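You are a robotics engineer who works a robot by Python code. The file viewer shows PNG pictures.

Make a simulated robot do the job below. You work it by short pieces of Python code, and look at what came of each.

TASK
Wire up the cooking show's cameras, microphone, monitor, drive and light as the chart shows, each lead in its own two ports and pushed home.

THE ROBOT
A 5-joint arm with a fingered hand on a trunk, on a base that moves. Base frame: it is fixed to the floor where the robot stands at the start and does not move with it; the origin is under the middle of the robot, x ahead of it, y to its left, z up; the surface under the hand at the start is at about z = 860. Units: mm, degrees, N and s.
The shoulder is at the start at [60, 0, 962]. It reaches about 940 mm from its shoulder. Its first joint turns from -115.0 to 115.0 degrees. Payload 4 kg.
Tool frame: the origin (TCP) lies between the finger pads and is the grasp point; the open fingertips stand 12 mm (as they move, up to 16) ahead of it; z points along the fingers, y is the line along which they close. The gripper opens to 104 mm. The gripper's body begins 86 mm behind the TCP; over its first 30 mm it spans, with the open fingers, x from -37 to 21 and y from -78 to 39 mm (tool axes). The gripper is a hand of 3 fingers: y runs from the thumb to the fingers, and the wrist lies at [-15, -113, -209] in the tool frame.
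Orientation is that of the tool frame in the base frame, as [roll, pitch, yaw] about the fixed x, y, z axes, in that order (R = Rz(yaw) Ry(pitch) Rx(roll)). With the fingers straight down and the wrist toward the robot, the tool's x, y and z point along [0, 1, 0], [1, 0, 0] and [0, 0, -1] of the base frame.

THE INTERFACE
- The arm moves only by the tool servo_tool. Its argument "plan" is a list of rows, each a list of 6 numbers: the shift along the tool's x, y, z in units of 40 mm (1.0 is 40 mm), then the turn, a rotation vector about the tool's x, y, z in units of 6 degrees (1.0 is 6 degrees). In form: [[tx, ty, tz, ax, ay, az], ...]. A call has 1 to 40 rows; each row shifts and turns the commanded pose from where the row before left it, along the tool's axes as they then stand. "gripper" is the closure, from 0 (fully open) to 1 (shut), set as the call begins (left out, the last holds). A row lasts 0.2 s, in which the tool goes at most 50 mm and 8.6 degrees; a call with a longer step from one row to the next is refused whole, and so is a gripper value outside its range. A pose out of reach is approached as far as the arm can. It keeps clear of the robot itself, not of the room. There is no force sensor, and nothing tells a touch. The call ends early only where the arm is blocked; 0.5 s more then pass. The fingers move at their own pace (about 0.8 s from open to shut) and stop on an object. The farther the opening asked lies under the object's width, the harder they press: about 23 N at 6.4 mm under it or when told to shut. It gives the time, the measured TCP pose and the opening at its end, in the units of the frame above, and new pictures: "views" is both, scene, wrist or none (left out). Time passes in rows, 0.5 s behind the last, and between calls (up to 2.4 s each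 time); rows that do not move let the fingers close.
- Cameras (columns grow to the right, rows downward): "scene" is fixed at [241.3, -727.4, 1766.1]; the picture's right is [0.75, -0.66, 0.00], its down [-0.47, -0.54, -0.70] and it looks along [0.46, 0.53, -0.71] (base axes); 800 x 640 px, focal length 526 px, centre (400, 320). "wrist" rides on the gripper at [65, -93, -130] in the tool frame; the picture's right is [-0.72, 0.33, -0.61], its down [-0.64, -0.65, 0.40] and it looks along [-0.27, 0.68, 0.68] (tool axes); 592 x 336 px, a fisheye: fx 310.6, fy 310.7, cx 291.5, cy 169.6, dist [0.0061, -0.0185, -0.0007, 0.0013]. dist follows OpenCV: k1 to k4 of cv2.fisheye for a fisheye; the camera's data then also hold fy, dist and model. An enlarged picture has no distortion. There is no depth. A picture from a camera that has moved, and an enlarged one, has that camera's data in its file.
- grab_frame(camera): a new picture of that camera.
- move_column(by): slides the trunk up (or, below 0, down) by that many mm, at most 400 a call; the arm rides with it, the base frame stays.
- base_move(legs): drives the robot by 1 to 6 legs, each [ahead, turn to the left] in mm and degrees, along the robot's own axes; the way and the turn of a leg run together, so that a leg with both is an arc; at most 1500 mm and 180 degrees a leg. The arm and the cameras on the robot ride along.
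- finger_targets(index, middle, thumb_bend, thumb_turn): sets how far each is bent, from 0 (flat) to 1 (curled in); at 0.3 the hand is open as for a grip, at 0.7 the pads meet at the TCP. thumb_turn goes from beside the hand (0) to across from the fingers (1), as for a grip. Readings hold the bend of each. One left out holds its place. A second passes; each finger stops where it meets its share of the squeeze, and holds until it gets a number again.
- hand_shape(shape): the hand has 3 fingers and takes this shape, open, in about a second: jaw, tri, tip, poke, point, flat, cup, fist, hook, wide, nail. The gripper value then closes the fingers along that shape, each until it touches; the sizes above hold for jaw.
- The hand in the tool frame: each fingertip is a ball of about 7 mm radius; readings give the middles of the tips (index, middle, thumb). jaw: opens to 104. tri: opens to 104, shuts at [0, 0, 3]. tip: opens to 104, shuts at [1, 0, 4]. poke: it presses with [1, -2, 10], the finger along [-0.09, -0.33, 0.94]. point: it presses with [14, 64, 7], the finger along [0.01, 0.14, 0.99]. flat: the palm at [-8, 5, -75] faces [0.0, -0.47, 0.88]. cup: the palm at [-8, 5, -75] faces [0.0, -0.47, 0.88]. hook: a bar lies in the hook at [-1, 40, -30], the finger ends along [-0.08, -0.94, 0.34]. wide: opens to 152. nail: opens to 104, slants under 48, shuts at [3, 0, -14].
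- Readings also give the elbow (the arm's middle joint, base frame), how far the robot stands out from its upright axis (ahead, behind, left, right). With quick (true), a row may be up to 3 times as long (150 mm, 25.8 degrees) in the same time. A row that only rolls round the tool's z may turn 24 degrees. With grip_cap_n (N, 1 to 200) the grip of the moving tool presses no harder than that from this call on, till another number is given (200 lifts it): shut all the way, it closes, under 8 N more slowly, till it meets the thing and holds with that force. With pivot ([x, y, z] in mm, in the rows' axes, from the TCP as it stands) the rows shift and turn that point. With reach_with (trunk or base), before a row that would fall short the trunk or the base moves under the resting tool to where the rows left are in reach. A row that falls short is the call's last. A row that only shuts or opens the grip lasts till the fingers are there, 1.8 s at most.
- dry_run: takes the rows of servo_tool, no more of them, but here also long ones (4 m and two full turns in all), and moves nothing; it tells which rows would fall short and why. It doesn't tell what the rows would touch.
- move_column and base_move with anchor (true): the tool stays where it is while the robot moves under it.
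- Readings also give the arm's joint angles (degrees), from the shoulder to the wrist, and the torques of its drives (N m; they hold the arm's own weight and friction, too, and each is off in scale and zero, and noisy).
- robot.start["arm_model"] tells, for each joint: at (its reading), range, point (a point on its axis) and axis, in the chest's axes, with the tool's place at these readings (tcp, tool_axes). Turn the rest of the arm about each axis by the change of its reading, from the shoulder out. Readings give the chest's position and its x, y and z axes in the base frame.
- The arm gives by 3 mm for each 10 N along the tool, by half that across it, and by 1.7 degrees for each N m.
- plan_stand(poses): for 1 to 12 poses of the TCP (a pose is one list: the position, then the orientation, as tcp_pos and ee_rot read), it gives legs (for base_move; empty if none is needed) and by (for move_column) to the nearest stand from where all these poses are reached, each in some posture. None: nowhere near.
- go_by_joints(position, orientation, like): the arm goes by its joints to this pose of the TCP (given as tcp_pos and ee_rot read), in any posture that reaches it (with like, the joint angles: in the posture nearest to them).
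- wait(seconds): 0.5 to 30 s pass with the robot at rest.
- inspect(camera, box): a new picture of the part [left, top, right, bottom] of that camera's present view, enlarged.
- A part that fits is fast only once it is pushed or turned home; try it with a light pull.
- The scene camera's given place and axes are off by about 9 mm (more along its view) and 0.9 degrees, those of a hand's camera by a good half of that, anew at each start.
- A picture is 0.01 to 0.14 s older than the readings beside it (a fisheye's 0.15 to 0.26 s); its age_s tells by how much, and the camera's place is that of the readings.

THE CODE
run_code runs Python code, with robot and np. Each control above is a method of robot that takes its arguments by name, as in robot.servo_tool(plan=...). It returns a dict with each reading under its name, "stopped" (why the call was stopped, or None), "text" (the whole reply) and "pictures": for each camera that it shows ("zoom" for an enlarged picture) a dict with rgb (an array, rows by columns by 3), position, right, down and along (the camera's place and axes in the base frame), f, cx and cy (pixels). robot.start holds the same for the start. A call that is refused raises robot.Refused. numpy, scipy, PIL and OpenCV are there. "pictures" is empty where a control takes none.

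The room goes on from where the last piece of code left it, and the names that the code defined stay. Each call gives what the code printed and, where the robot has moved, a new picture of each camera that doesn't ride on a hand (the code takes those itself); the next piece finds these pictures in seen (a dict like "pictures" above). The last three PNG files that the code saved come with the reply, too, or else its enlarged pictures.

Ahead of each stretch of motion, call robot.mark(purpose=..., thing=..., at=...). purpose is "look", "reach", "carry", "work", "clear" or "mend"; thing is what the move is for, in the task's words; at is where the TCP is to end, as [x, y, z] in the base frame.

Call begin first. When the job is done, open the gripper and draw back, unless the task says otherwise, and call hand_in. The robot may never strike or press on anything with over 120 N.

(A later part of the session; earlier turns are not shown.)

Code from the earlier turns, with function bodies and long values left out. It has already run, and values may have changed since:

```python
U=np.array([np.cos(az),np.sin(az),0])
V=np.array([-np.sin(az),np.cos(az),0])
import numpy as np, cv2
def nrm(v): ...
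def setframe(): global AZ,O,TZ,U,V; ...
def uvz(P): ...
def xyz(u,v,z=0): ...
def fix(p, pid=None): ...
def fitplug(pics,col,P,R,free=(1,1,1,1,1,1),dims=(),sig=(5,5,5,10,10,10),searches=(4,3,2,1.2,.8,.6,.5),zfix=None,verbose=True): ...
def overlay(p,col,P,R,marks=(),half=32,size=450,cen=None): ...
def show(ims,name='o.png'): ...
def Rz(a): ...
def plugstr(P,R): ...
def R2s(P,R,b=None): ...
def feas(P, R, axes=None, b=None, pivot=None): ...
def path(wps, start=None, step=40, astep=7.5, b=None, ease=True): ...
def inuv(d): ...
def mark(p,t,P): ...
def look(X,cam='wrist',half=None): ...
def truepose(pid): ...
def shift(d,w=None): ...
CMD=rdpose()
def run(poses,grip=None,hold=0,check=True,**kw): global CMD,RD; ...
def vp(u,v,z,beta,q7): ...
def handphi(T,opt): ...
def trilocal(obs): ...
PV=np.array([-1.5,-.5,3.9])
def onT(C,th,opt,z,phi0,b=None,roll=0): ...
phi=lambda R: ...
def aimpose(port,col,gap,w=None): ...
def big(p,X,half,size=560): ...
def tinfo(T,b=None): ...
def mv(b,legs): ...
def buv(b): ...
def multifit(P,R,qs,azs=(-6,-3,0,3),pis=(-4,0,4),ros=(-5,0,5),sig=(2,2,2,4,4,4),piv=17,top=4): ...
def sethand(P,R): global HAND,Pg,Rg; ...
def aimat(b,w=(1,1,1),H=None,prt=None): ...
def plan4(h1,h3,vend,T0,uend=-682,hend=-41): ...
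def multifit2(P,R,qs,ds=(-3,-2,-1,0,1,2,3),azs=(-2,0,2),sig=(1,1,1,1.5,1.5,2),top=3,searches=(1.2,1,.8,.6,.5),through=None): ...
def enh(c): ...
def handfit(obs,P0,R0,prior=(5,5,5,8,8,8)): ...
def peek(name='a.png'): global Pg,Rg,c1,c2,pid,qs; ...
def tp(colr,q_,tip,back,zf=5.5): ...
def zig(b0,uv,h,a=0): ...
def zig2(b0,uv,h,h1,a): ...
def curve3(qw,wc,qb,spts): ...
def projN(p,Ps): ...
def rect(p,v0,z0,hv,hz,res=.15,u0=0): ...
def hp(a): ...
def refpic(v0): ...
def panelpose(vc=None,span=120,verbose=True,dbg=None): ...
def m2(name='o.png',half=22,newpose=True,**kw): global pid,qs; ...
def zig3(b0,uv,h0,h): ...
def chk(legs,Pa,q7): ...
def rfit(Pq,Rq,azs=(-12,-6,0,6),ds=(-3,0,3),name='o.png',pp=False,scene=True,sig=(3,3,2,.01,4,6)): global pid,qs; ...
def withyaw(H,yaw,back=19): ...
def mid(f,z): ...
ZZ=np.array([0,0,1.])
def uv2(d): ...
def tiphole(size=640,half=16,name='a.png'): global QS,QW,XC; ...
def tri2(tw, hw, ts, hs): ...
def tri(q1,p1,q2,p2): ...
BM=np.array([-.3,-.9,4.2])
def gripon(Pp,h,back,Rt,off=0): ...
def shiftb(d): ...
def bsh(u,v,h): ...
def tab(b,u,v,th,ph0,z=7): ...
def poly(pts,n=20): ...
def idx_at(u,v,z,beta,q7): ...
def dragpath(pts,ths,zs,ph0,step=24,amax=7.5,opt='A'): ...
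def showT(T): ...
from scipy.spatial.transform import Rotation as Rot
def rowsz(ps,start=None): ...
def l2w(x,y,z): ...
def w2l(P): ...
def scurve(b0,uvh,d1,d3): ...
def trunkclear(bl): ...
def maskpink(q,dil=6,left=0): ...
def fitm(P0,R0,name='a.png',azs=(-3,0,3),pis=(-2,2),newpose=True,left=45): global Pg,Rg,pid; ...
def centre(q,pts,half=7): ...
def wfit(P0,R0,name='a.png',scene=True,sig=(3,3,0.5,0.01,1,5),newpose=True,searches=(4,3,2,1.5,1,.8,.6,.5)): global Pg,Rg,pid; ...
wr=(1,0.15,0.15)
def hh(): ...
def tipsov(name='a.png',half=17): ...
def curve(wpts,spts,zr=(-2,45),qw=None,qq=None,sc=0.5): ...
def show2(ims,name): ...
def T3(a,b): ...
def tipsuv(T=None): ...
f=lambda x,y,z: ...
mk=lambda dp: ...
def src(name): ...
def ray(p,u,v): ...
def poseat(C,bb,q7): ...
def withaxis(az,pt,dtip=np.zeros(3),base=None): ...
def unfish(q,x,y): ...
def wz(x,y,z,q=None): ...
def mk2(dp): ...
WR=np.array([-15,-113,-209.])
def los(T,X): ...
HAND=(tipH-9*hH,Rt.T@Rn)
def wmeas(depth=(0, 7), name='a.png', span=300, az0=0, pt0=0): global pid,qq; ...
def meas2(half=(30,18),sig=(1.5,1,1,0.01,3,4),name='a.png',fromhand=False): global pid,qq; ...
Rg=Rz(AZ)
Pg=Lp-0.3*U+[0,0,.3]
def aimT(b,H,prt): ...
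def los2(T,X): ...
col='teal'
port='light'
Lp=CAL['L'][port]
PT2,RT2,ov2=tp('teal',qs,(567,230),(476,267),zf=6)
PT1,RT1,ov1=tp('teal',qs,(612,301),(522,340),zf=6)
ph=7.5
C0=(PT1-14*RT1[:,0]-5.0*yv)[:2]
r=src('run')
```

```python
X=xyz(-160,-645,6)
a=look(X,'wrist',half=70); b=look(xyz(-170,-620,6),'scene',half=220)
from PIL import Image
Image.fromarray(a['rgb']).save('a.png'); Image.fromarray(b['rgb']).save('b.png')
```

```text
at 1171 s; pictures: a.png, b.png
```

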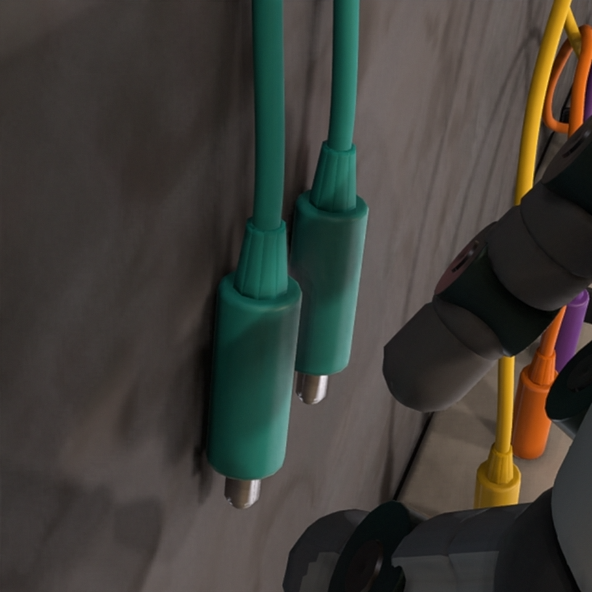

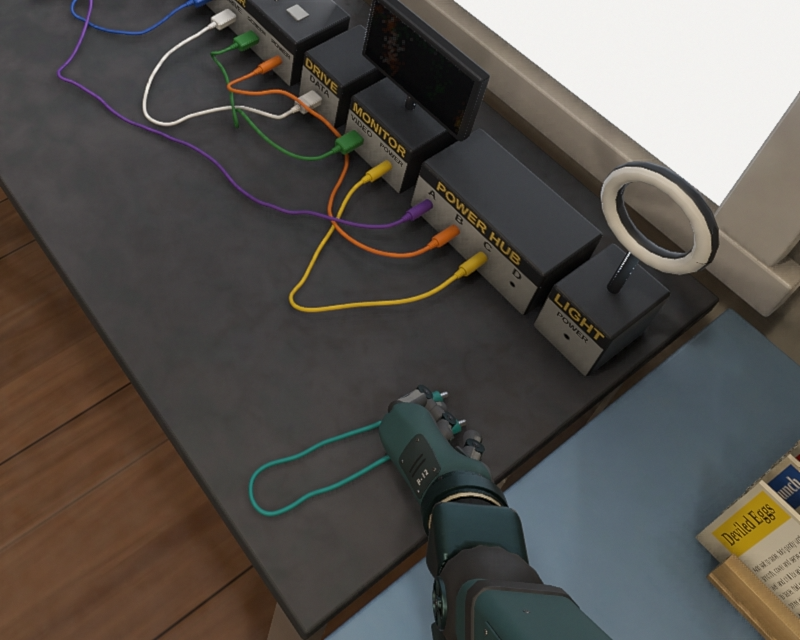

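```python
yv=Rz(AZ+ph)[:,1]; xv=Rz(AZ+ph)[:,0]
C0a=np.array([C0[0],C0[1],0.])+0.8*V
ps=[]; p_=ph
for dy,z in [(0,24),(0,16),(0.3,11),(2,8.8),(7,8.5),(13,8.5),(19,8.5),(25,8.5),(29,8.5),(31,8.5)]:
    T=onT(C0a+dy*yv,51,'A',z,p_); p_=handphi(T,'A'); ps.append(T)
print(p_,uvz(ps[-1][0]),R2s(*ps[-1]),rowsz(ps))
mark('reach','teal lead, outer plug',ps[-1][0])
run(ps)
print(tipsuv())
pid=panelpose(vc=-620,span=300)
a=look(xyz(-160,-630,6),'wrist',half=80); b=look(xyz(-170,-620,6),'scene',half=120)
Image.fromarray(a['rgb']).save('a.png'); Image.fromarray(b['rgb']).save('b.png')
```

```text
9.26488213491163 [-162.46 -637.09    9.79] (np.float64(59.8274513818926), np.float64(-64.02162989276137), np.float64(1.8844039147065228e-06), np.float64(44.84630824207146)) (array([0.1, 0. , 0. , 0.1, 0.3, 0.4, 0.4, 0.4, 0.2, 0.1]), array([6.1, 8. , 5. , 2.8, 5. , 6. , 6. , 6. , 4. , 2. ]))
t 1173.2 tcp uvz [-162.   -638.04    8.72] err [ 0.46 -0.95 -1.07] [ 0.02  0.15 -0.15] late [-0.14  0.54 -0.72] w 19.1 
[array([-161.9, -621.3,    6.2]), array([-155.8, -657.2,    7.3])]
 panel pose 374 6 patches, dp [-1.12 -2.02  1.08] [ 0.03 -0.03 -0.01] rms 0.16 | ports: pose 374 1 ports, dp [ 0.46 -1.2   0.63  0.01 -0.03 -0.06] max res 0.1
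at 1173 s; pictures: scene, a.png, b.png
```

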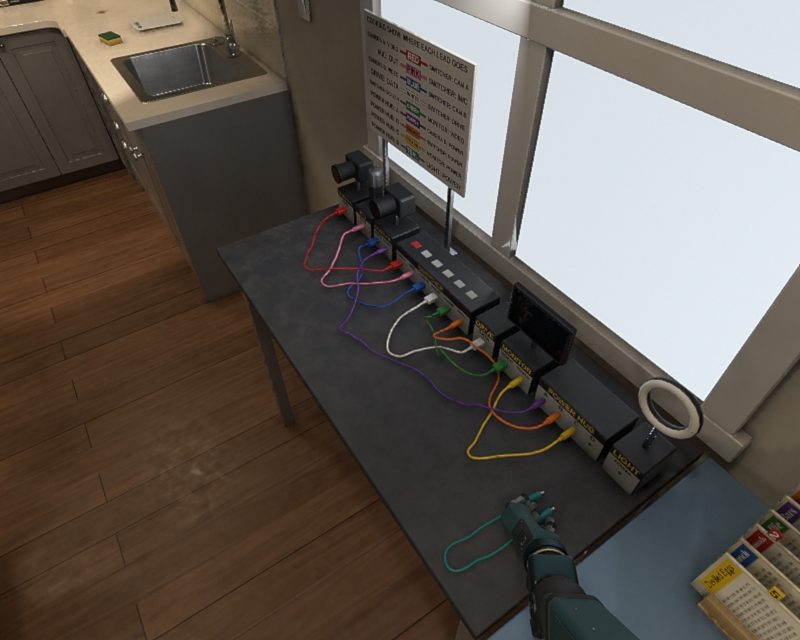

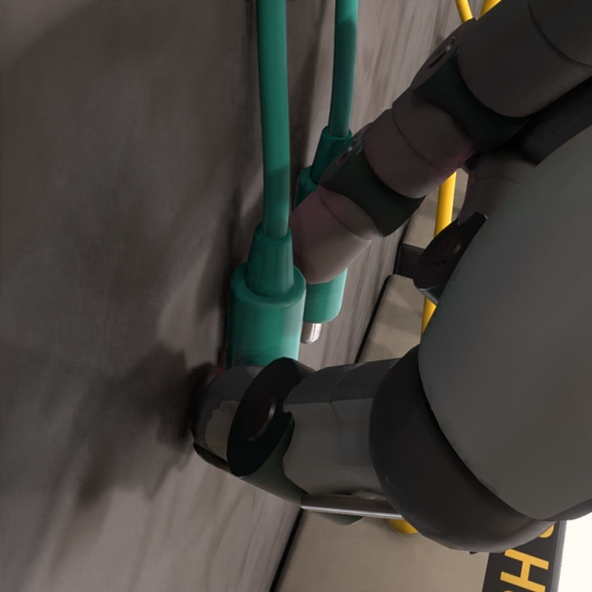

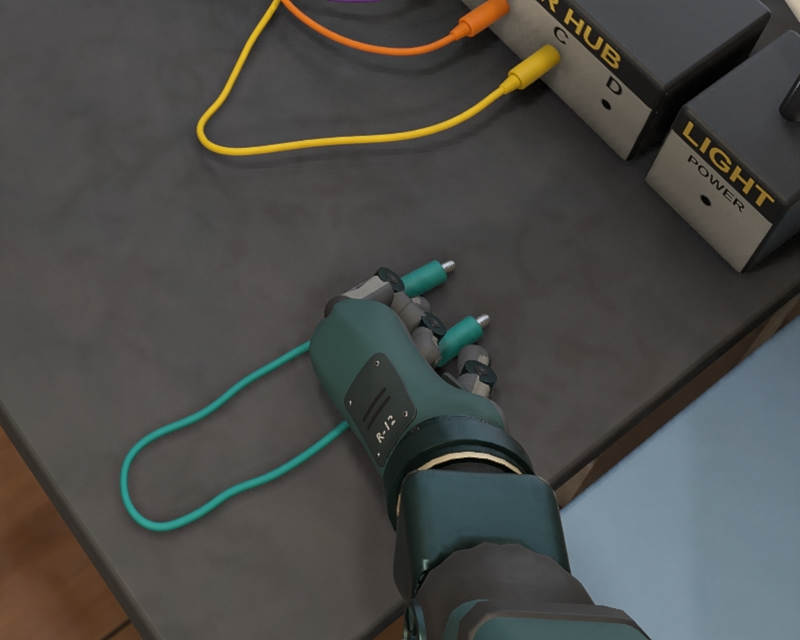

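```python
P0=xyz(-141,-644,6); R0=Rz(AZ+3)
wfit(P0,R0,sig=(3,3,0.3,0.01,1,6),newpose=False)
P1_,R1_=Pg.copy(),Rg.copy()
q=fix(look(xyz(-145,-610,6),'scene',half=14))
P2_,R2_=fitplug([q],col,xyz(-134,-608,6),Rz(AZ-3),sig=(3,3,0.1,0.01,.5,6),searches=(4,3,2,1.5,1,.8,.6,.5))[:2]
print(plugstr(P2_,R2_)); show([overlay(q,col,P2_,R2_,half=28,size=520)],'b.png')
```

```text
fit teal n [46, 60] inl [43, 56] med [0.08, 0.03] d [ 0.71  1.53 -0.56  0.   -0.3  -3.92] sd [0.08 0.03 0.06 0.37 0.2 ]
uvz [-140.35 -643.46    5.52] az -0.9 pitch 0.3 roll 0.0  in hand: lean 50.6 yaw -10.0 [-10.5  -7.   19.7]
 tips (back, y, above axis) [[23.2, 24.1, 1.2], [16.4, -12.3, 2.3]]
 tips apart 36.4 [-1.36, -14.29, 1.44, -3.42, 0.08, -0.46, -0.06]
 fit teal n [58] inl [57] med [0.04] d [-0.18 -1.91 -0.    0.    0.05 -3.66] sd [0.12 0.05 0.1  0.5  0.33]
uvz [-134.36 -610.85    5.98] az -6.7 pitch -0.0 roll -0.0
at 1173 s; pictures: a.png, b.png
```

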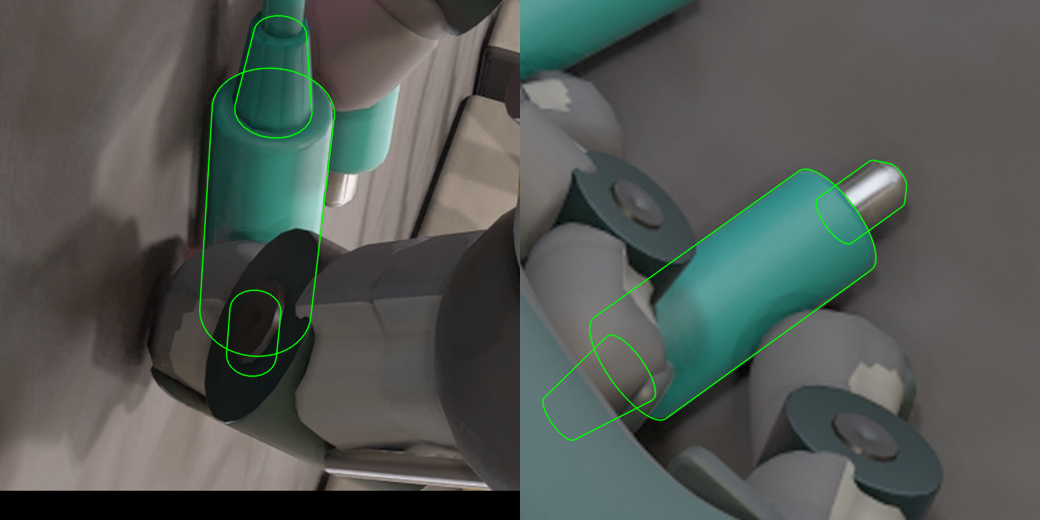

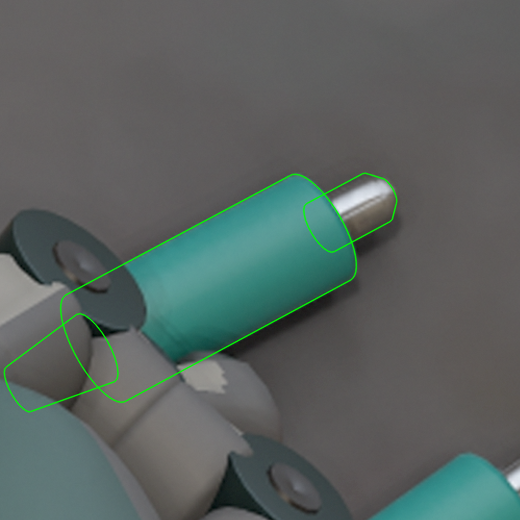

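```python
PT2,RT2=P2_,R2_
Hs=HAND
for yw in (0,-4,-7,-10):
    h=np.array([-np.cos(np.radians(50.6))*np.cos(np.radians(yw)),np.sin(np.radians(yw)),np.sin(np.radians(50.6))*np.cos(np.radians(yw))])
    R0=Hs[1]; ax=np.cross(R0[:,0],h); Rn=(Rot.from_rotvec(ax/np.linalg.norm(ax)*np.arcsin(np.linalg.norm(ax))).as_matrix() if np.linalg.norm(ax)>1e-6 else np.eye(3))@R0
    HAND=(np.array([0.7,-0.5,3.4])+18*h+1.5*nrm(np.array([0.77,0,0.63])),Rn)
    T=aimpose(port,col,6,wr); Rp=T[1]@HAND[1]
    print(yw,uvz(T[0]).round(1),np.round(R2s(*T),1),plugstr(T[0]+T[1]@HAND[0],Rp),'y',inuv(T[1][:,1]))
HAND=Hs
```

```text
aim uvz [ -14.98 -667.44   31.3 ] az -0.0 pitch 0.0 roll -0.8 547
0 [ -35.2 -666.9   35.5] [ 59.1 -64.3   0.   35.4] uvz [ -14.98 -667.44   31.3 ] az -0.0 pitch 0.0 roll -0.8 y [ 0.    1.   -0.01]
 aim uvz [ -14.98 -667.38   31.27] az -0.4 pitch 0.2 roll -8.0 558
-4 [ -35.2 -666.3   35.3] [ 53.9 -70.4  -0.   35.7] uvz [ -14.98 -667.38   31.27] az -0.4 pitch 0.2 roll -8.0 y [-0.06  0.99 -0.14]
 aim uvz [ -14.98 -667.35   31.25] az -0.6 pitch 0.3 roll -13.0 568
-7 [ -35.2 -666.    35.2] [ 50.1 -74.5  -0.   35.8] uvz [ -14.98 -667.35   31.25] az -0.6 pitch 0.3 roll -13.0 y [-0.11  0.97 -0.22]
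 aim uvz [ -14.98 -667.33   31.22] az -0.7 pitch 0.5 roll -17.8 578
-10 [ -35.2 -665.7   35. ] [ 46.3 -78.4   0.   36. ] uvz [ -14.98 -667.33   31.22] az -0.7 pitch 0.5 roll -17.8 y [-0.16  0.94 -0.3 ]
at 1173 s; pictures: none, as the robot has not moved
```

```python
ps=[]
for dy,dx,z in [(35,0.3,8.3),(39,0.8,7.8),(41,1.2,6.8)]:
    T=onT(C0a+dy*yv+dx*xv,51,'A',z,p_); p_=handphi(T,'A'); ps.append(T)
print(p_,uvz(ps[-1][0]))
run(ps)
run([],grip=.935,hold=4,grip_cap_n=8)
print(tipsuv())
pid=panelpose(vc=-620,span=300)
wfit(xyz(-140,-627,6),Rz(AZ+5),sig=(3,3,0.3,0.01,1,6),newpose=False); print('hh',hh())
```

```text
9.787056768059955 [-162.57 -627.05    8.09]
t 1174.5 tcp uvz [-163.19 -627.3     8.83] err [-0.61 -0.25  0.74] [ 0.02  0.2  -0.1 ] late [-0.21  1.13 -0.91] w 19.0 
t 1175.8 tcp uvz [-163.12 -626.31    9.8 ] err [-0.54  0.74  1.71] [ 0.27  0.03 -0.04] late [-0.31  1.29 -0.94] w 7.7 
[array([-161.8, -616.7,    7.6]), array([-158.5, -638. ,    7.9])]
 panel pose 375 10 patches, dp [ 0.1  -2.38  0.56] [ 0.01 -0.02 -0.02] rms 0.11 | ports: pose 375 1 ports, dp [ 0.71 -2.04  0.03  0.01  0.   -0.09] max res 0.2
 fit teal n [42, 49] inl [33, 45] med [0.1, 0.07] d [-0.87  1.21 -0.16  0.    0.11  1.09] sd [0.1  0.04 0.08 0.43 0.22]
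uvz [-141.   -625.59    5.81] az 6.1 pitch -0.1 roll 0.0  in hand: lean 51.1 yaw -3.6 [-10.4  -0.7  20.1]
 tips (back, y, above axis) [[20.1, 11.3, 1.3], [19.0, -10.3, 1.7]]
 tips apart 21.6 [-0.09, -12.52, 1.24, -2.73, 0.06, -0.07, -0.04]
hh 1.8273860391930354
at 1176 s; pictures: scene, a.png
```

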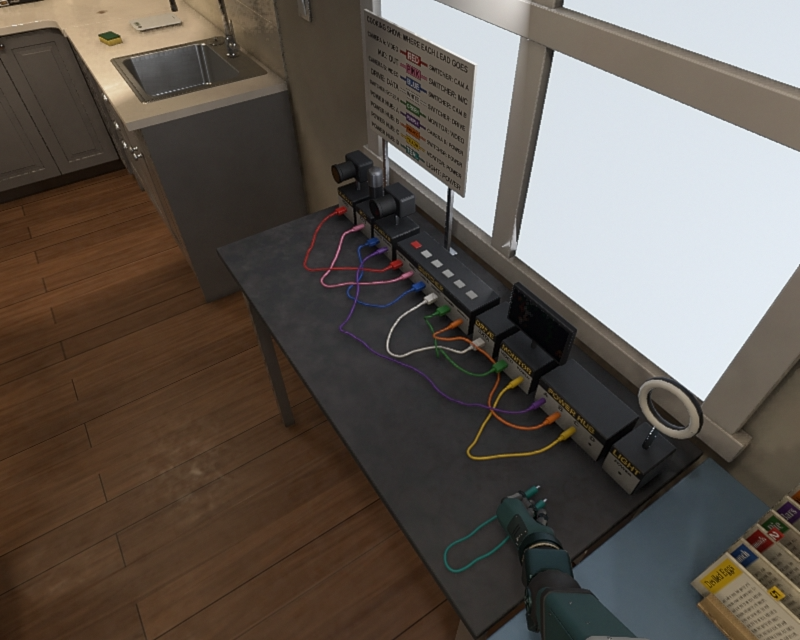

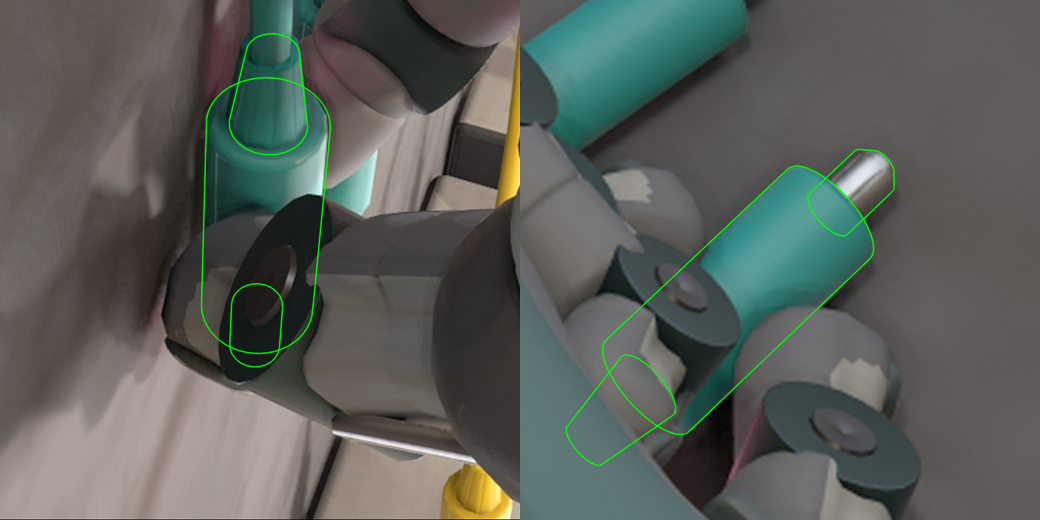

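```python
TA=aimpose(port,col,25,wr); print(uvz(TA[0]),R2s(*TA))
b0,q0=R2s(*CMD)[:2]; b1,q1=R2s(*TA)[:2]
w0=vp(-162,-627.5,17,b0,q0); w1=vp(-140,-635,30,b0*.8+b1*.2,q0*.8+q1*.2); w2=vp(-80,-660,35,b0*.2+b1*.8,q0*.2+q1*.8)
lift=[(CMD[0]+ZZ*dz,CMD[1]) for dz in (2.5,5.5)]
ps=lift+path([w0,w1,w2,TA],start=lift[-1],step=12)
print(rowsz(ps))
mark('carry','teal lead, plug to the light',TA[0])
run(ps)
pid=panelpose(span=300)
Pt,Rt=truepose(pid)
wfit(Pt+Rt@HAND[0],Rt@HAND[1],sig=(2,1.5,1.5,0.01,5,4),newpose=False); print('hh',hh())
```

```text
aim uvz [ -33.98 -667.4    31.28] az -0.3 pitch 0.1 roll -5.3 536
[ -56.22 -667.63   35.78] (np.float64(56.32249791304671), np.float64(-68.32613144793328), np.float64(8.730832324427766e-07), np.float64(36.68716116303969))
(array([0. , 0. , 0.2, 0.7, 0.7, 0.8, 0.8, 0.8, 0.8, 0.8, 0.8, 0.7, 0.7, 0.2]), array([ 2.5,  3. ,  5.1, 11.1, 11.1, 11.1, 11.1, 11.1, 11.1, 11.1, 11.1, 11.1, 11.1,  3.3]))
t 1179.1 tcp uvz [ -56.85 -666.24   34.29] err [-0.63  1.39 -1.5 ] [-0.1   0.13  0.12] late [-0.73  1.08 -1.35] w 7.8 
 panel pose 376 13 patches, dp [-0.1  -1.48  1.88] [-0.1  -0.01  0.  ] rms 0.10 | ports: pose 376 1 ports, dp [ 0.69 -1.37  1.03 -0.   -0.02 -0.02] max res 0.1
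 fit teal n [43, 33] inl [42, 32] med [0.08, 0.05] d [ 0.32 -0.53 -0.19  0.   -3.14  1.94] sd [0.15 0.1  0.12 0.54 0.38]
uvz [ -34.43 -667.41   32.25] az 2.1 pitch 3.0 roll -5.6  in hand: lean 48.0 yaw -1.7 [-11.1  -0.7  20. ]
 tips (back, y, above axis) [[19.9, 11.3, 1.8], [19.5, -11.7, 2.7]]
 tips apart 23.0 [0.27, -15.78, 1.3, -4.49, 0.07, -0.62, -0.13]
hh 2.3046109927931466
at 1179 s; pictures: scene, a.png
```

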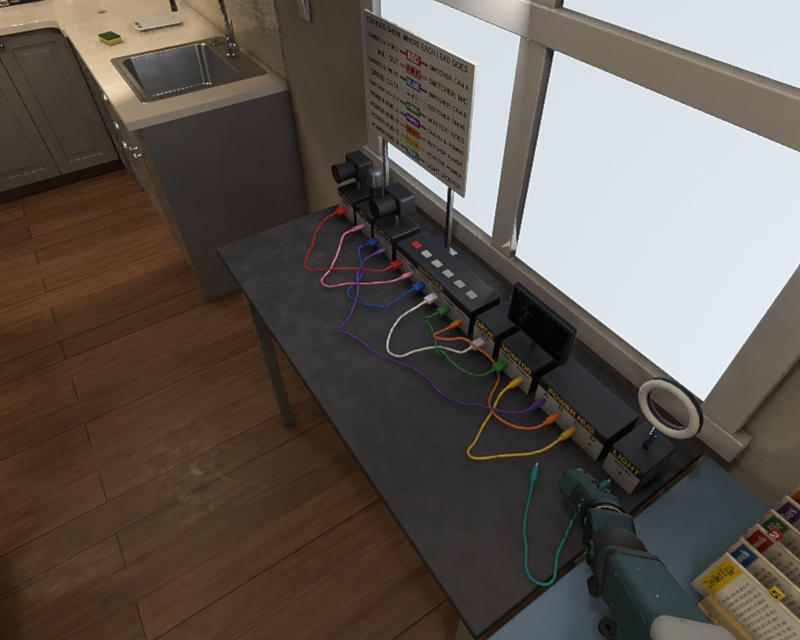

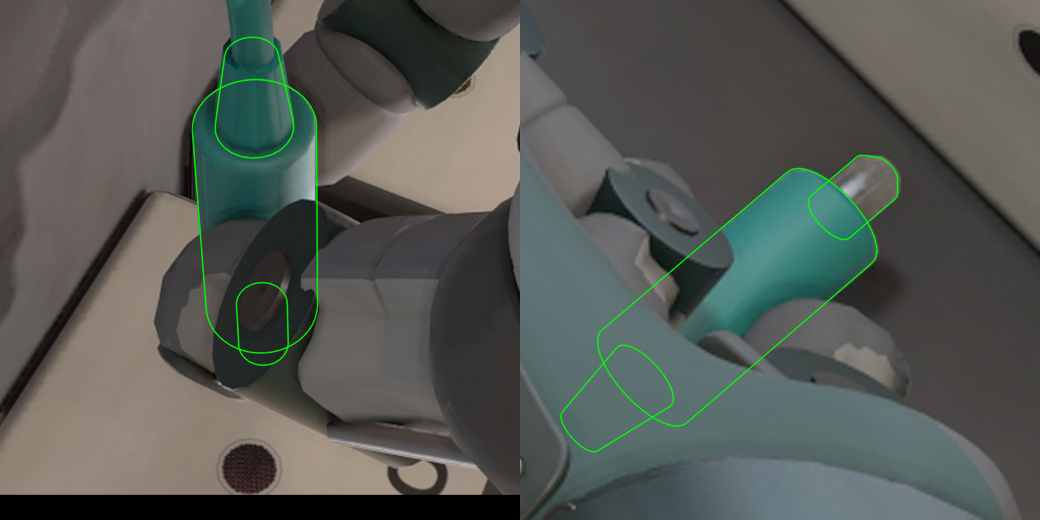

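```python
Pt,Rt=truepose(pid); off=CMD[0]-Pt; print(inuv(off))
TA=aimpose(port,col,3,wr); TA=(TA[0]+off*0.7,TA[1]); TA=feas(*TA,axes=[U],pivot=HAND[0]); print(uvz(TA[0]),R2s(*TA))
ps=path([TA],step=7,astep=2); print(rowsz(ps))
run(ps)
meas2(fromhand=True)
b=look(xyz(-130,-630,6),'scene',half=130); Image.fromarray(b['rgb']).save('b.png')
```

```text
[ 0.73  0.08 -0.38]
 aim uvz [ -11.98 -667.43   31.29] az -0.1 pitch 0.0 roll -6.7 562
[ -33.76 -666.73   36.08] (np.float64(53.21479068050611), np.float64(-66.91958790377463), np.float64(-1.3376280775928583e-05), np.float64(35.43681512535097))
(array([0.5, 1. , 1. , 1. , 0.3]), array([3. , 5.9, 5.9, 5.9, 1.8]))
t 1180.6 tcp uvz [ -35.03 -665.26   34.94] err [-1.27  1.47 -1.13] [ 0.09 -0.16  0.12] late [-1.16  0.74 -0.59] w 6.5 
 panel pose 377 3 patches, dp [ 0.81 -1.97  0.81] [-0.01 -0.   -0.  ] rms 0.04 | ports: pose 377 1 ports, dp [ 0.16 -1.24 -3.08 -0.05  0.04 -0.02] max res 0.2
 fit teal n [43, 25] inl [39, 25] med [0.08, 0.09] d [-0.2   0.08 -0.33  0.   -0.52  1.24] sd [0.18 0.13 0.14 0.53 0.42]
uvz [ -12.12 -667.44   30.53] az 1.4 pitch 0.6 roll -6.6  in hand: lean 47.5 yaw -0.4 [-10.8  -0.3  20. ]
 tips (back, y, above axis) [[19.5, 10.9, 2.1], [19.6, -12.1, 3.0]]
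TIP [-3.14  0.22 -0.68] hh 2.68 [-0.68, -16.99, 1.25, -4.62, 0.08, -0.65, -0.1]
at 1181 s; pictures: scene, a.png, b.png
```

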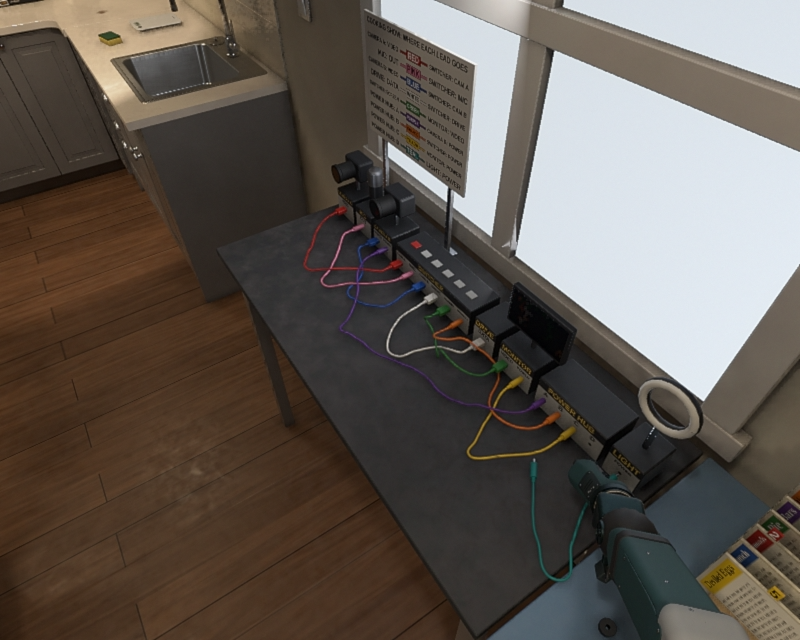

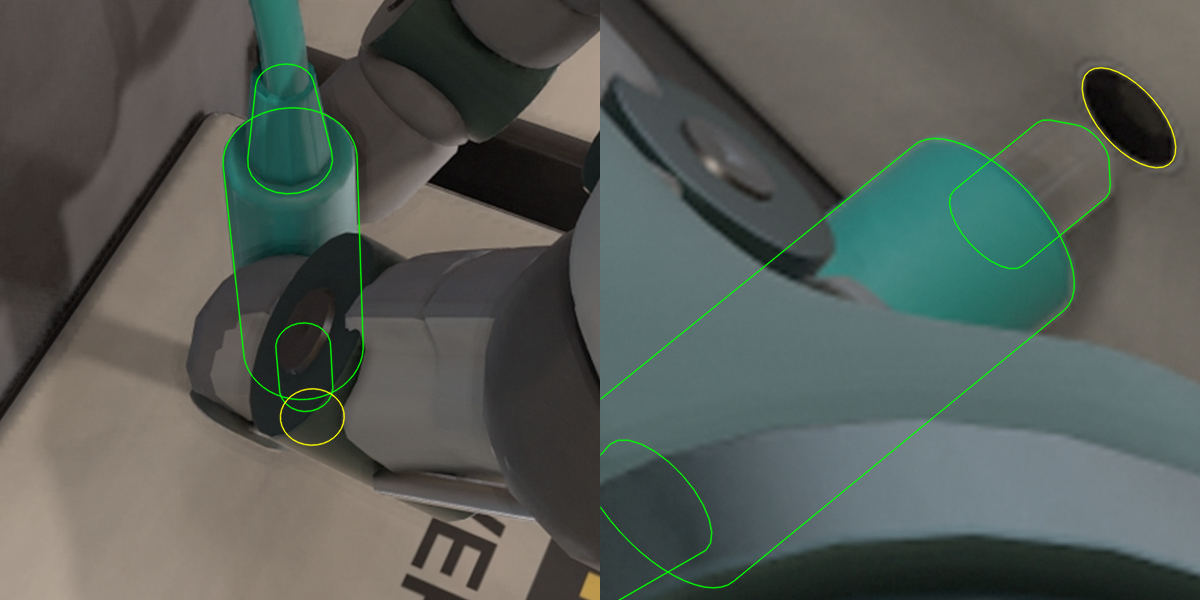

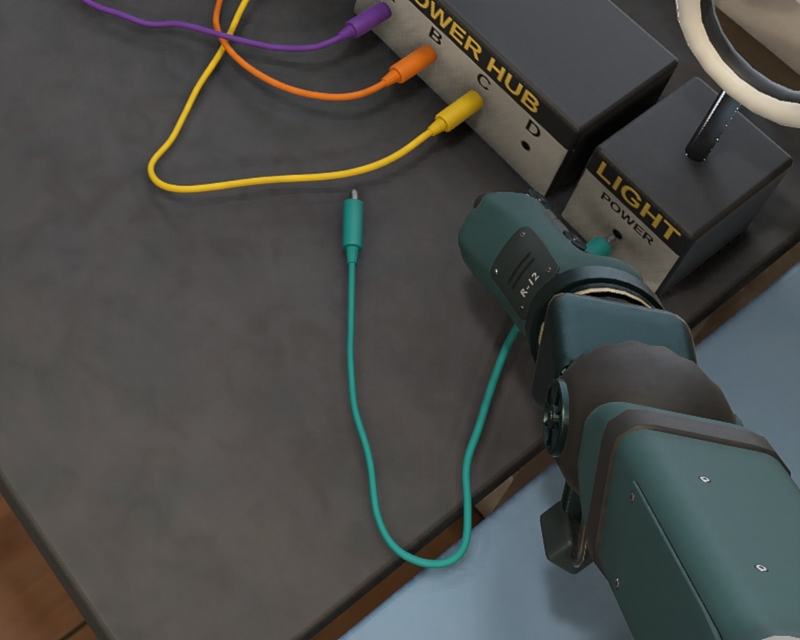

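```python
ps=[shift(uv2(np.array(d))) for d in [(1.3,-0.35,0.9),(3.2,-0.4,1.0),(5.3,-0.4,1.0),(7.0,-0.4,1.0)]]
mark('work','teal lead, plug into the light',ps[-1][0])
run(ps)
meas2(fromhand=True)
```

```text
t 1181.8 tcp uvz [ -29.85 -667.82   36.36] err [-3.09 -0.76 -0.71] [ 0.13  0.21 -0.07] late [-0.86 -0.94 -1.07] w 7.5 
 panel pose 378 19 patches, dp [ 0.11 -0.84  1.83] [ 0.02 -0.05  0.02] rms 0.09 | ports: pose 378 0 ports, dp [0. 0. 0. 0. 0. 0.] max res 0.0
 fit teal n [43, 17] inl [34, 16] med [0.09, 0.04] d [-1.8  -0.25 -0.28  0.   -1.21  1.67] sd [0.16 0.12 0.15 0.57 0.35]
uvz [  -9.49 -668.84   32.85] az 3.0 pitch 1.2 roll -7.2  in hand: lean 46.3 yaw 1.2 [-9.6 -0.1 18.6]
 tips (back, y, above axis) [[17.3, 10.7, 2.5], [19.6, -10.9, 3.3]]
TIP [-0.52 -0.93  1.74] hh 3.02 [1.38, -16.59, 1.46, -5.42, 0.06, -0.76, -0.16]
at 1182 s; pictures: scene, a.png
```

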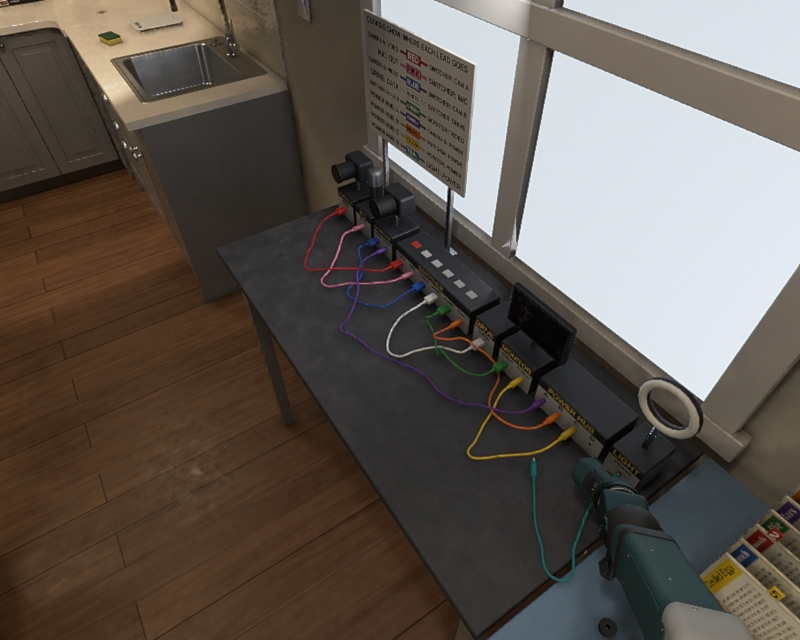

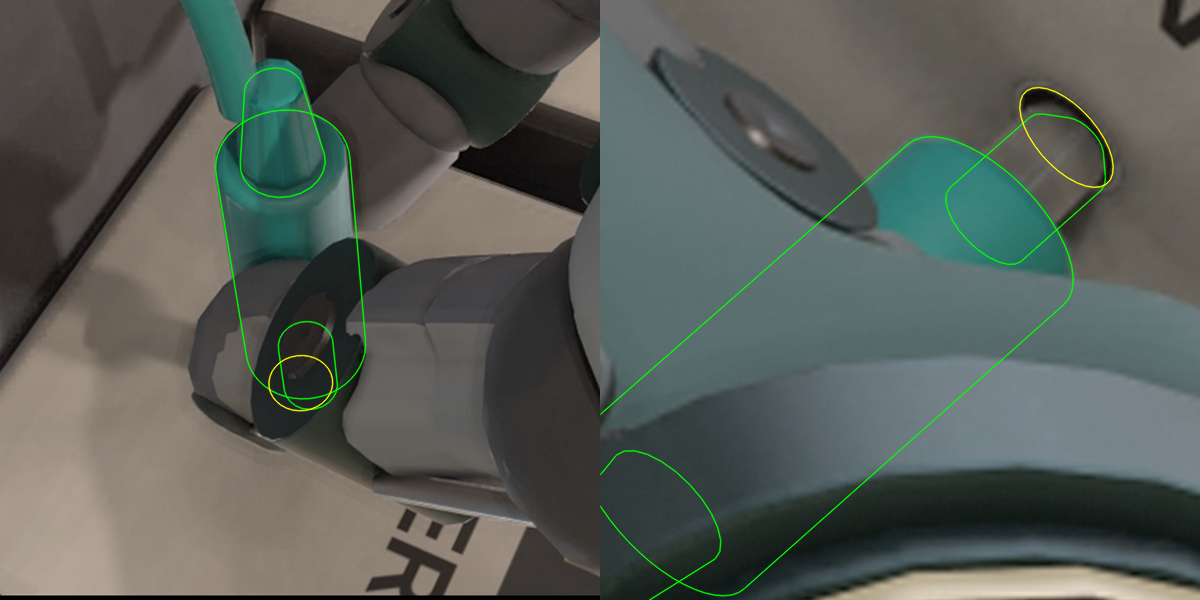

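```python
w=robot.grab_frame(camera='wrist')['pictures']['wrist']
Image.fromarray(w['rgb']).resize((1184,672),Image.BICUBIC).save('a.png')
a=look(Lp-50*U,'wrist',half=70); Image.fromarray(a['rgb']).save('c.png')
b=look(xyz(-110,-650,6),'scene',half=100); Image.fromarray(b['rgb']).save('b.png')
```

```text
at 1182 s; pictures: a.png, c.png, b.png
```

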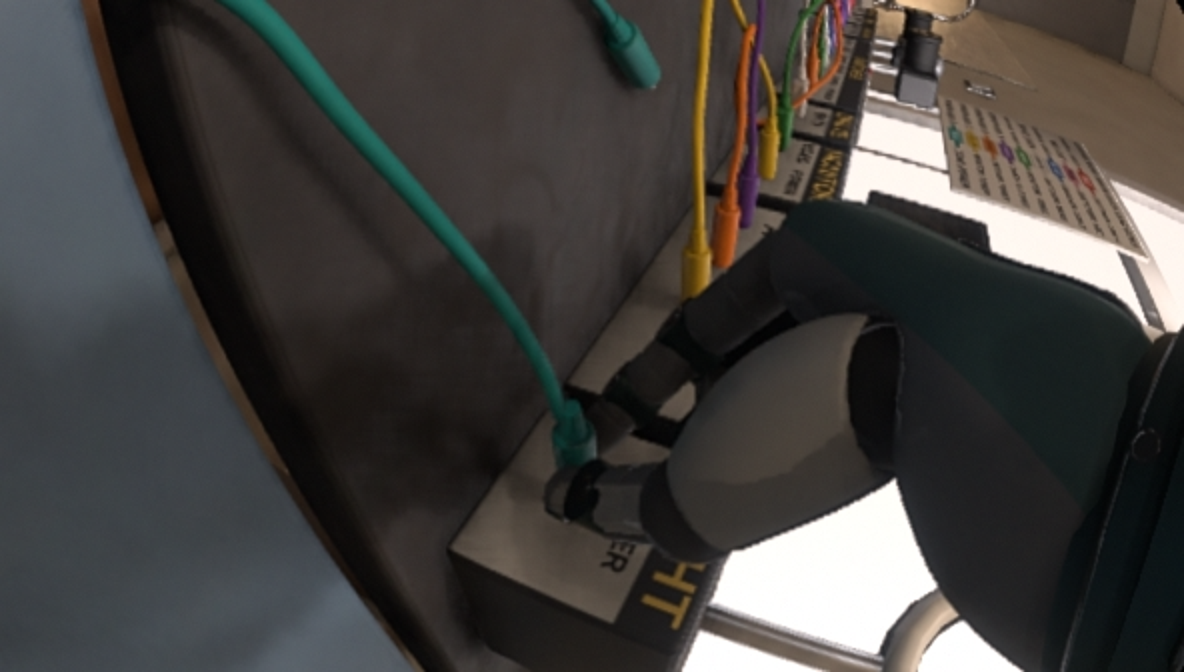

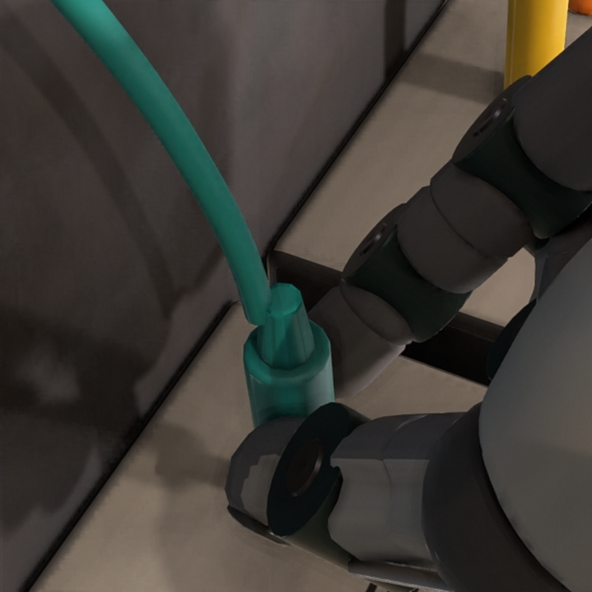

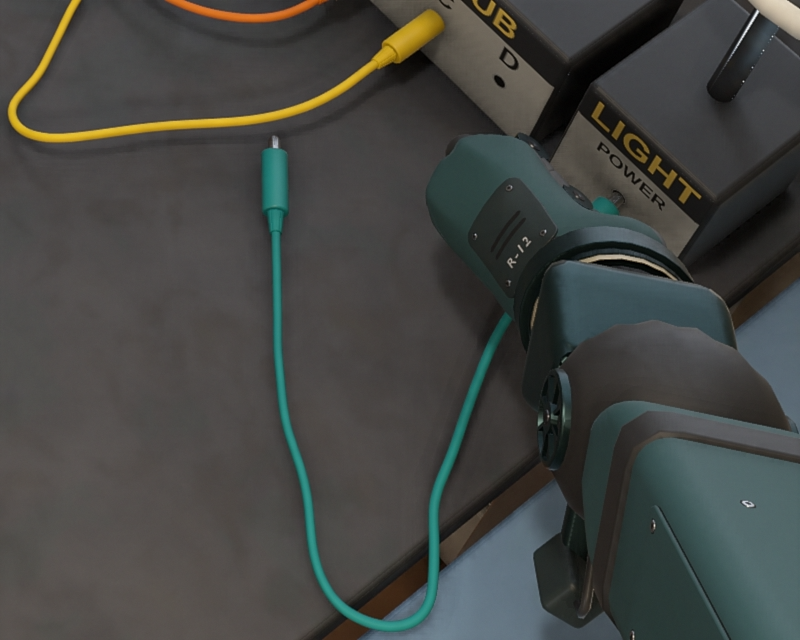

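```python
ps=[shift(uv2(np.array(d))) for d in [(-2.2,0,-0.4),(-3.6,-0.3,-1.2)]]
mark('mend','teal lead, plug into the light',ps[-1][0])
run(ps)
meas2(fromhand=True)
```

```text
t 1182.7 tcp uvz [ -30.13 -667.32   34.52] err [ 0.23  0.07 -1.36] [0.06 0.04 0.07] late [ 0.23 -0.13 -2.42] w 7.4 
 panel pose 379 19 patches, dp [ 0.33 -1.61  2.42] [-0.11 -0.01 -0.05] rms 0.11 | ports: pose 379 1 ports, dp [-1.86  1.31 -3.86 -0.07  0.04  0.05] max res 0.2
 fit teal n [46, 16] inl [40, 14] med [0.12, 0.06] d [-1.1  -0.02 -1.17  0.   -1.96  2.96] sd [0.16 0.12 0.13 0.52 0.43]
uvz [ -10.68 -668.47   30.87] az 6.3 pitch 2.9 roll -7.3  in hand: lean 44.3 yaw 4.2 [-8.4  0.6 18.2]
 tips (back, y, above axis) [[15.5, 10.0, 3.7], [17.2, -11.7, 4.8]]
TIP [-1.76 -0.05  0.04] hh 4.26 [-0.48, -16.73, 1.32, -4.56, 0.05, -0.55, -0.08]
at 1183 s; pictures: scene, a.png
```

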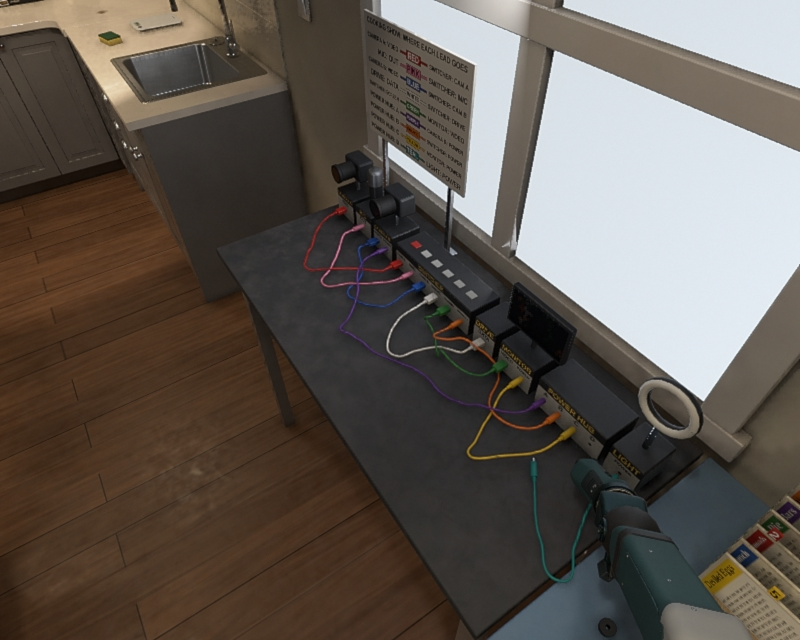

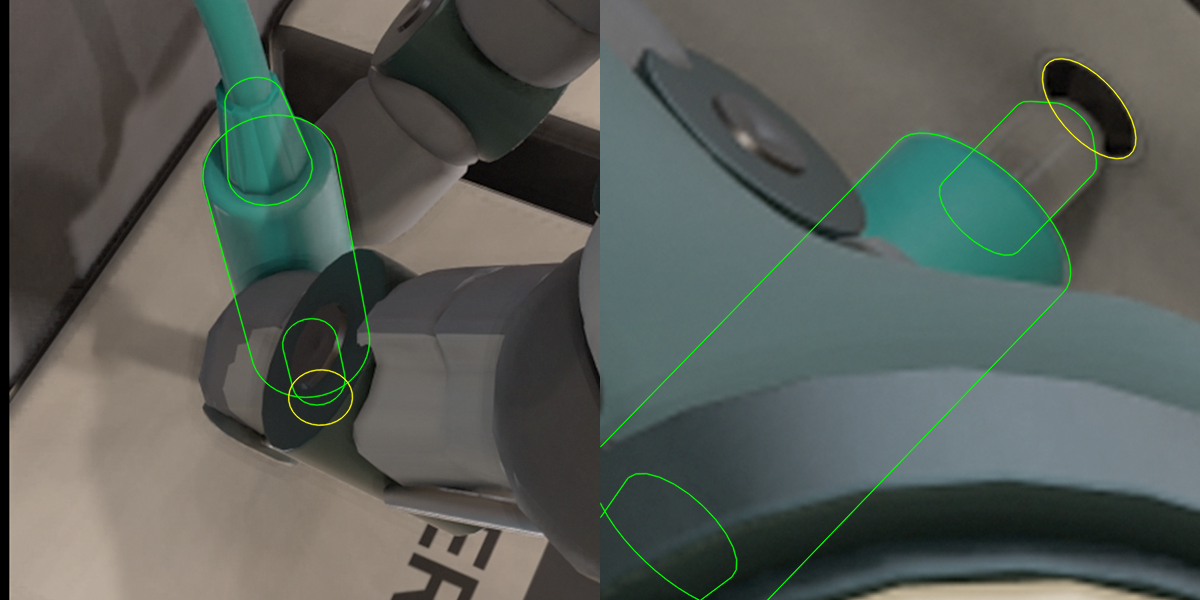

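```python
ps=[shift(uv2(np.array(d))) for d in [(2.8,0.1,0.4),(5.0,0.5,0.6),(6.5,2.0,1.0),(7.2,3.0,1.2)]]
mark('work','teal lead, plug into the light',ps[-1][0])
run(ps)
meas2(fromhand=True,sig=(2,1.5,1.5,0.01,6,6))
```

```text
t 1183.9 tcp uvz [ -23.67 -664.91   36.24] err [-0.5  -0.55 -0.83] [ 0.28 -0.03 -0.1 ] late [-0.21  1.14 -1.69] w 5.0 
 panel pose 380 20 patches, dp [ 0.5  -1.17  1.55] [-0.08 -0.01 -0.05] rms 0.10 | ports: pose 380 0 ports, dp [0. 0. 0. 0. 0. 0.] max res 0.0
 fit teal n [6, 2] inl [5, 1] med [0.09, 0.22] d [-0.24  0.95  2.3   0.   -2.29  2.31] sd [1.99 0.92 0.69 4.12 3.88]
uvz [  -4.64 -663.82   34.41] az 8.7 pitch 5.0 roll -7.5  in hand: lean 42.0 yaw 6.5 [-10.1   2.2  15.9]
 tips (back, y, above axis) [[15.6, 7.8, 1.6], [17.4, -13.3, 2.6]]
TIP [4.21 4.98 3.89] hh 2.02 [-0.38, -16.58, 1.43, -4.8, 0.08, -0.64, -0.1]
at 1184 s; pictures: scene, a.png
```

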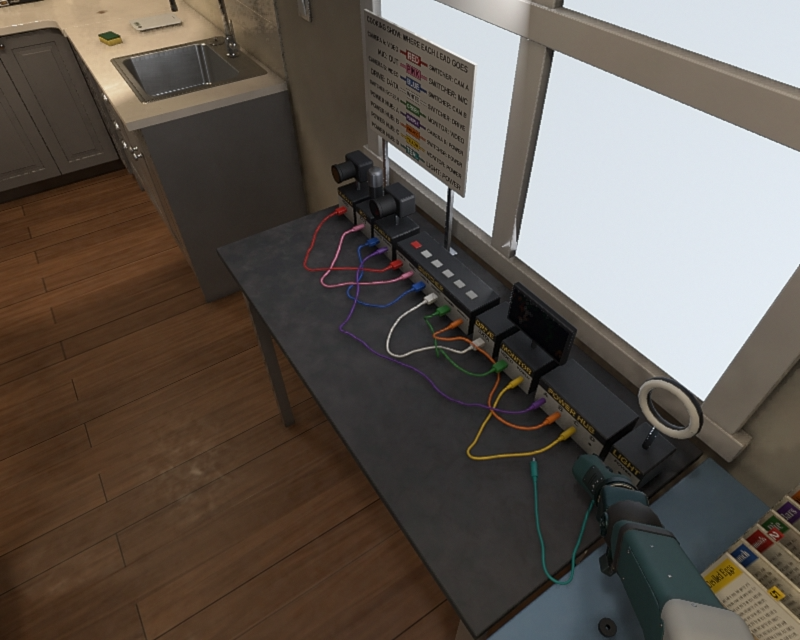

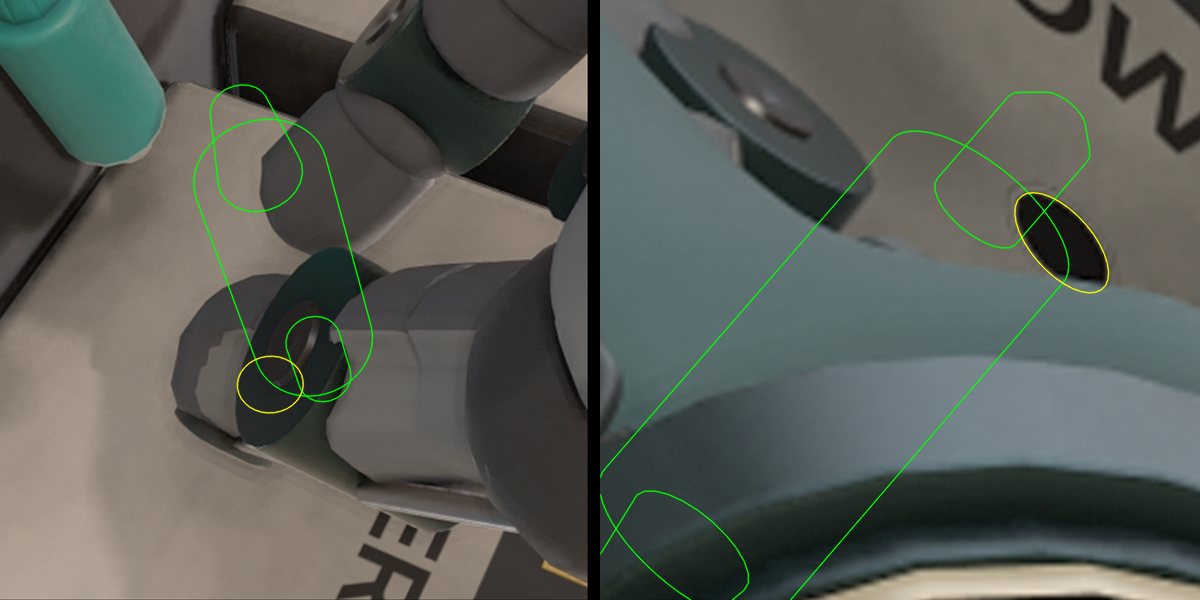

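```python
w=robot.grab_frame(camera='wrist')['pictures']['wrist']
Image.fromarray(w['rgb']).resize((1184,672),Image.BICUBIC).save('a.png')
a=look(xyz(-45,-655,6),'wrist',half=60); Image.fromarray(a['rgb']).save('c.png')
b=look(xyz(-110,-650,6),'scene',half=110); Image.fromarray(b['rgb']).save('b.png')
print(src('wz'),src('los2'),src('fitplug'))
```

```text
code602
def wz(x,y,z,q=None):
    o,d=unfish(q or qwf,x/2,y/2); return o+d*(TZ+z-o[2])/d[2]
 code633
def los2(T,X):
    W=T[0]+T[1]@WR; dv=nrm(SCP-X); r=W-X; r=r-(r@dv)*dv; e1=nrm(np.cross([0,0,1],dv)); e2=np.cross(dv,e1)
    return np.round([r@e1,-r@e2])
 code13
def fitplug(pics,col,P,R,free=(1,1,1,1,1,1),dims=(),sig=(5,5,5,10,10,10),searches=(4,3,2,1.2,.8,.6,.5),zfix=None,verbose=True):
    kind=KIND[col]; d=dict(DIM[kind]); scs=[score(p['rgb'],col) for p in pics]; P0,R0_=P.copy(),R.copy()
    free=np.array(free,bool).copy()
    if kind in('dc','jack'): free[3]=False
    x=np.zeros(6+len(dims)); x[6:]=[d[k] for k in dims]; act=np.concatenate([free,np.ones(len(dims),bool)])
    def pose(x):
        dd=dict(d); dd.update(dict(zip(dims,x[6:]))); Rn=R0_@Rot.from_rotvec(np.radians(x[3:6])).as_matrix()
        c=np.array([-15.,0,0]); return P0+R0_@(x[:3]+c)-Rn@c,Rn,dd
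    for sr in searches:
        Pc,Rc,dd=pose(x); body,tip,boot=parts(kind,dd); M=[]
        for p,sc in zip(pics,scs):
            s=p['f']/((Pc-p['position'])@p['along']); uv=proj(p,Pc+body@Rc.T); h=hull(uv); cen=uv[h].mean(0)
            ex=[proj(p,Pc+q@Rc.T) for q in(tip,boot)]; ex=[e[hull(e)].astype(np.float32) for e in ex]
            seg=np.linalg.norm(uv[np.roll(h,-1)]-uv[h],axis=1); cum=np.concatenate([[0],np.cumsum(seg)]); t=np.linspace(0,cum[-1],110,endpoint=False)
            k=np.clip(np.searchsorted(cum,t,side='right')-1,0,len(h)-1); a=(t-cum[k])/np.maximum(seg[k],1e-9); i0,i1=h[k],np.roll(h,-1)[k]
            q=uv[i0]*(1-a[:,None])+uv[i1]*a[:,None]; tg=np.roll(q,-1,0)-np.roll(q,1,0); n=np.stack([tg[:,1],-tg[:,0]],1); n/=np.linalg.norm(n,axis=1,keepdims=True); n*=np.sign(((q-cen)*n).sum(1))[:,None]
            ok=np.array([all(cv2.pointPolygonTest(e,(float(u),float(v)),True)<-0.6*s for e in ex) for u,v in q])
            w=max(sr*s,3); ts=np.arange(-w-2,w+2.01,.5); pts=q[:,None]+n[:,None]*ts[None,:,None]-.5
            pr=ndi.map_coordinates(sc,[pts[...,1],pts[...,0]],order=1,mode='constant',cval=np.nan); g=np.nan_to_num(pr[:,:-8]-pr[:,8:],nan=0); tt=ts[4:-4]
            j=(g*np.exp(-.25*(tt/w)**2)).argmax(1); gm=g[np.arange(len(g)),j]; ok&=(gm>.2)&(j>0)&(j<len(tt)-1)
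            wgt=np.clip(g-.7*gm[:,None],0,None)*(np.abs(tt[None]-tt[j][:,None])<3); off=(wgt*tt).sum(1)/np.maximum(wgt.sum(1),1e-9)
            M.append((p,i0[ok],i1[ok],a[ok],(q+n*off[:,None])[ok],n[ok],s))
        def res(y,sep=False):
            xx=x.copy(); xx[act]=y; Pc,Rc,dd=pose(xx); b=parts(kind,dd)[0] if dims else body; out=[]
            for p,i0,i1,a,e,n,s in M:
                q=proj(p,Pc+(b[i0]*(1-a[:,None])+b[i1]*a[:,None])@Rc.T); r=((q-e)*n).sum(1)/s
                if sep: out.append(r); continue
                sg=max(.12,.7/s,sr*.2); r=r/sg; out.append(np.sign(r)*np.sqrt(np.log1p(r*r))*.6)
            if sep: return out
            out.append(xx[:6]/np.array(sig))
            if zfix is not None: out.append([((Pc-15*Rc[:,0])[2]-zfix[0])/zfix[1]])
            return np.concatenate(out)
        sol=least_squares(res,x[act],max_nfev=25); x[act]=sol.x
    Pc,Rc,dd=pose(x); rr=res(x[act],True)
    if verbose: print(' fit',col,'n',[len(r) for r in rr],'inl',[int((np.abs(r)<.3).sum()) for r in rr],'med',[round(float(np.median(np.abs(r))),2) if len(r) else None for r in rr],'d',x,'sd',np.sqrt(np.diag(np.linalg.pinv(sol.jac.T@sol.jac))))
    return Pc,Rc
at 1184 s; pictures: a.png, c.png, b.png
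```

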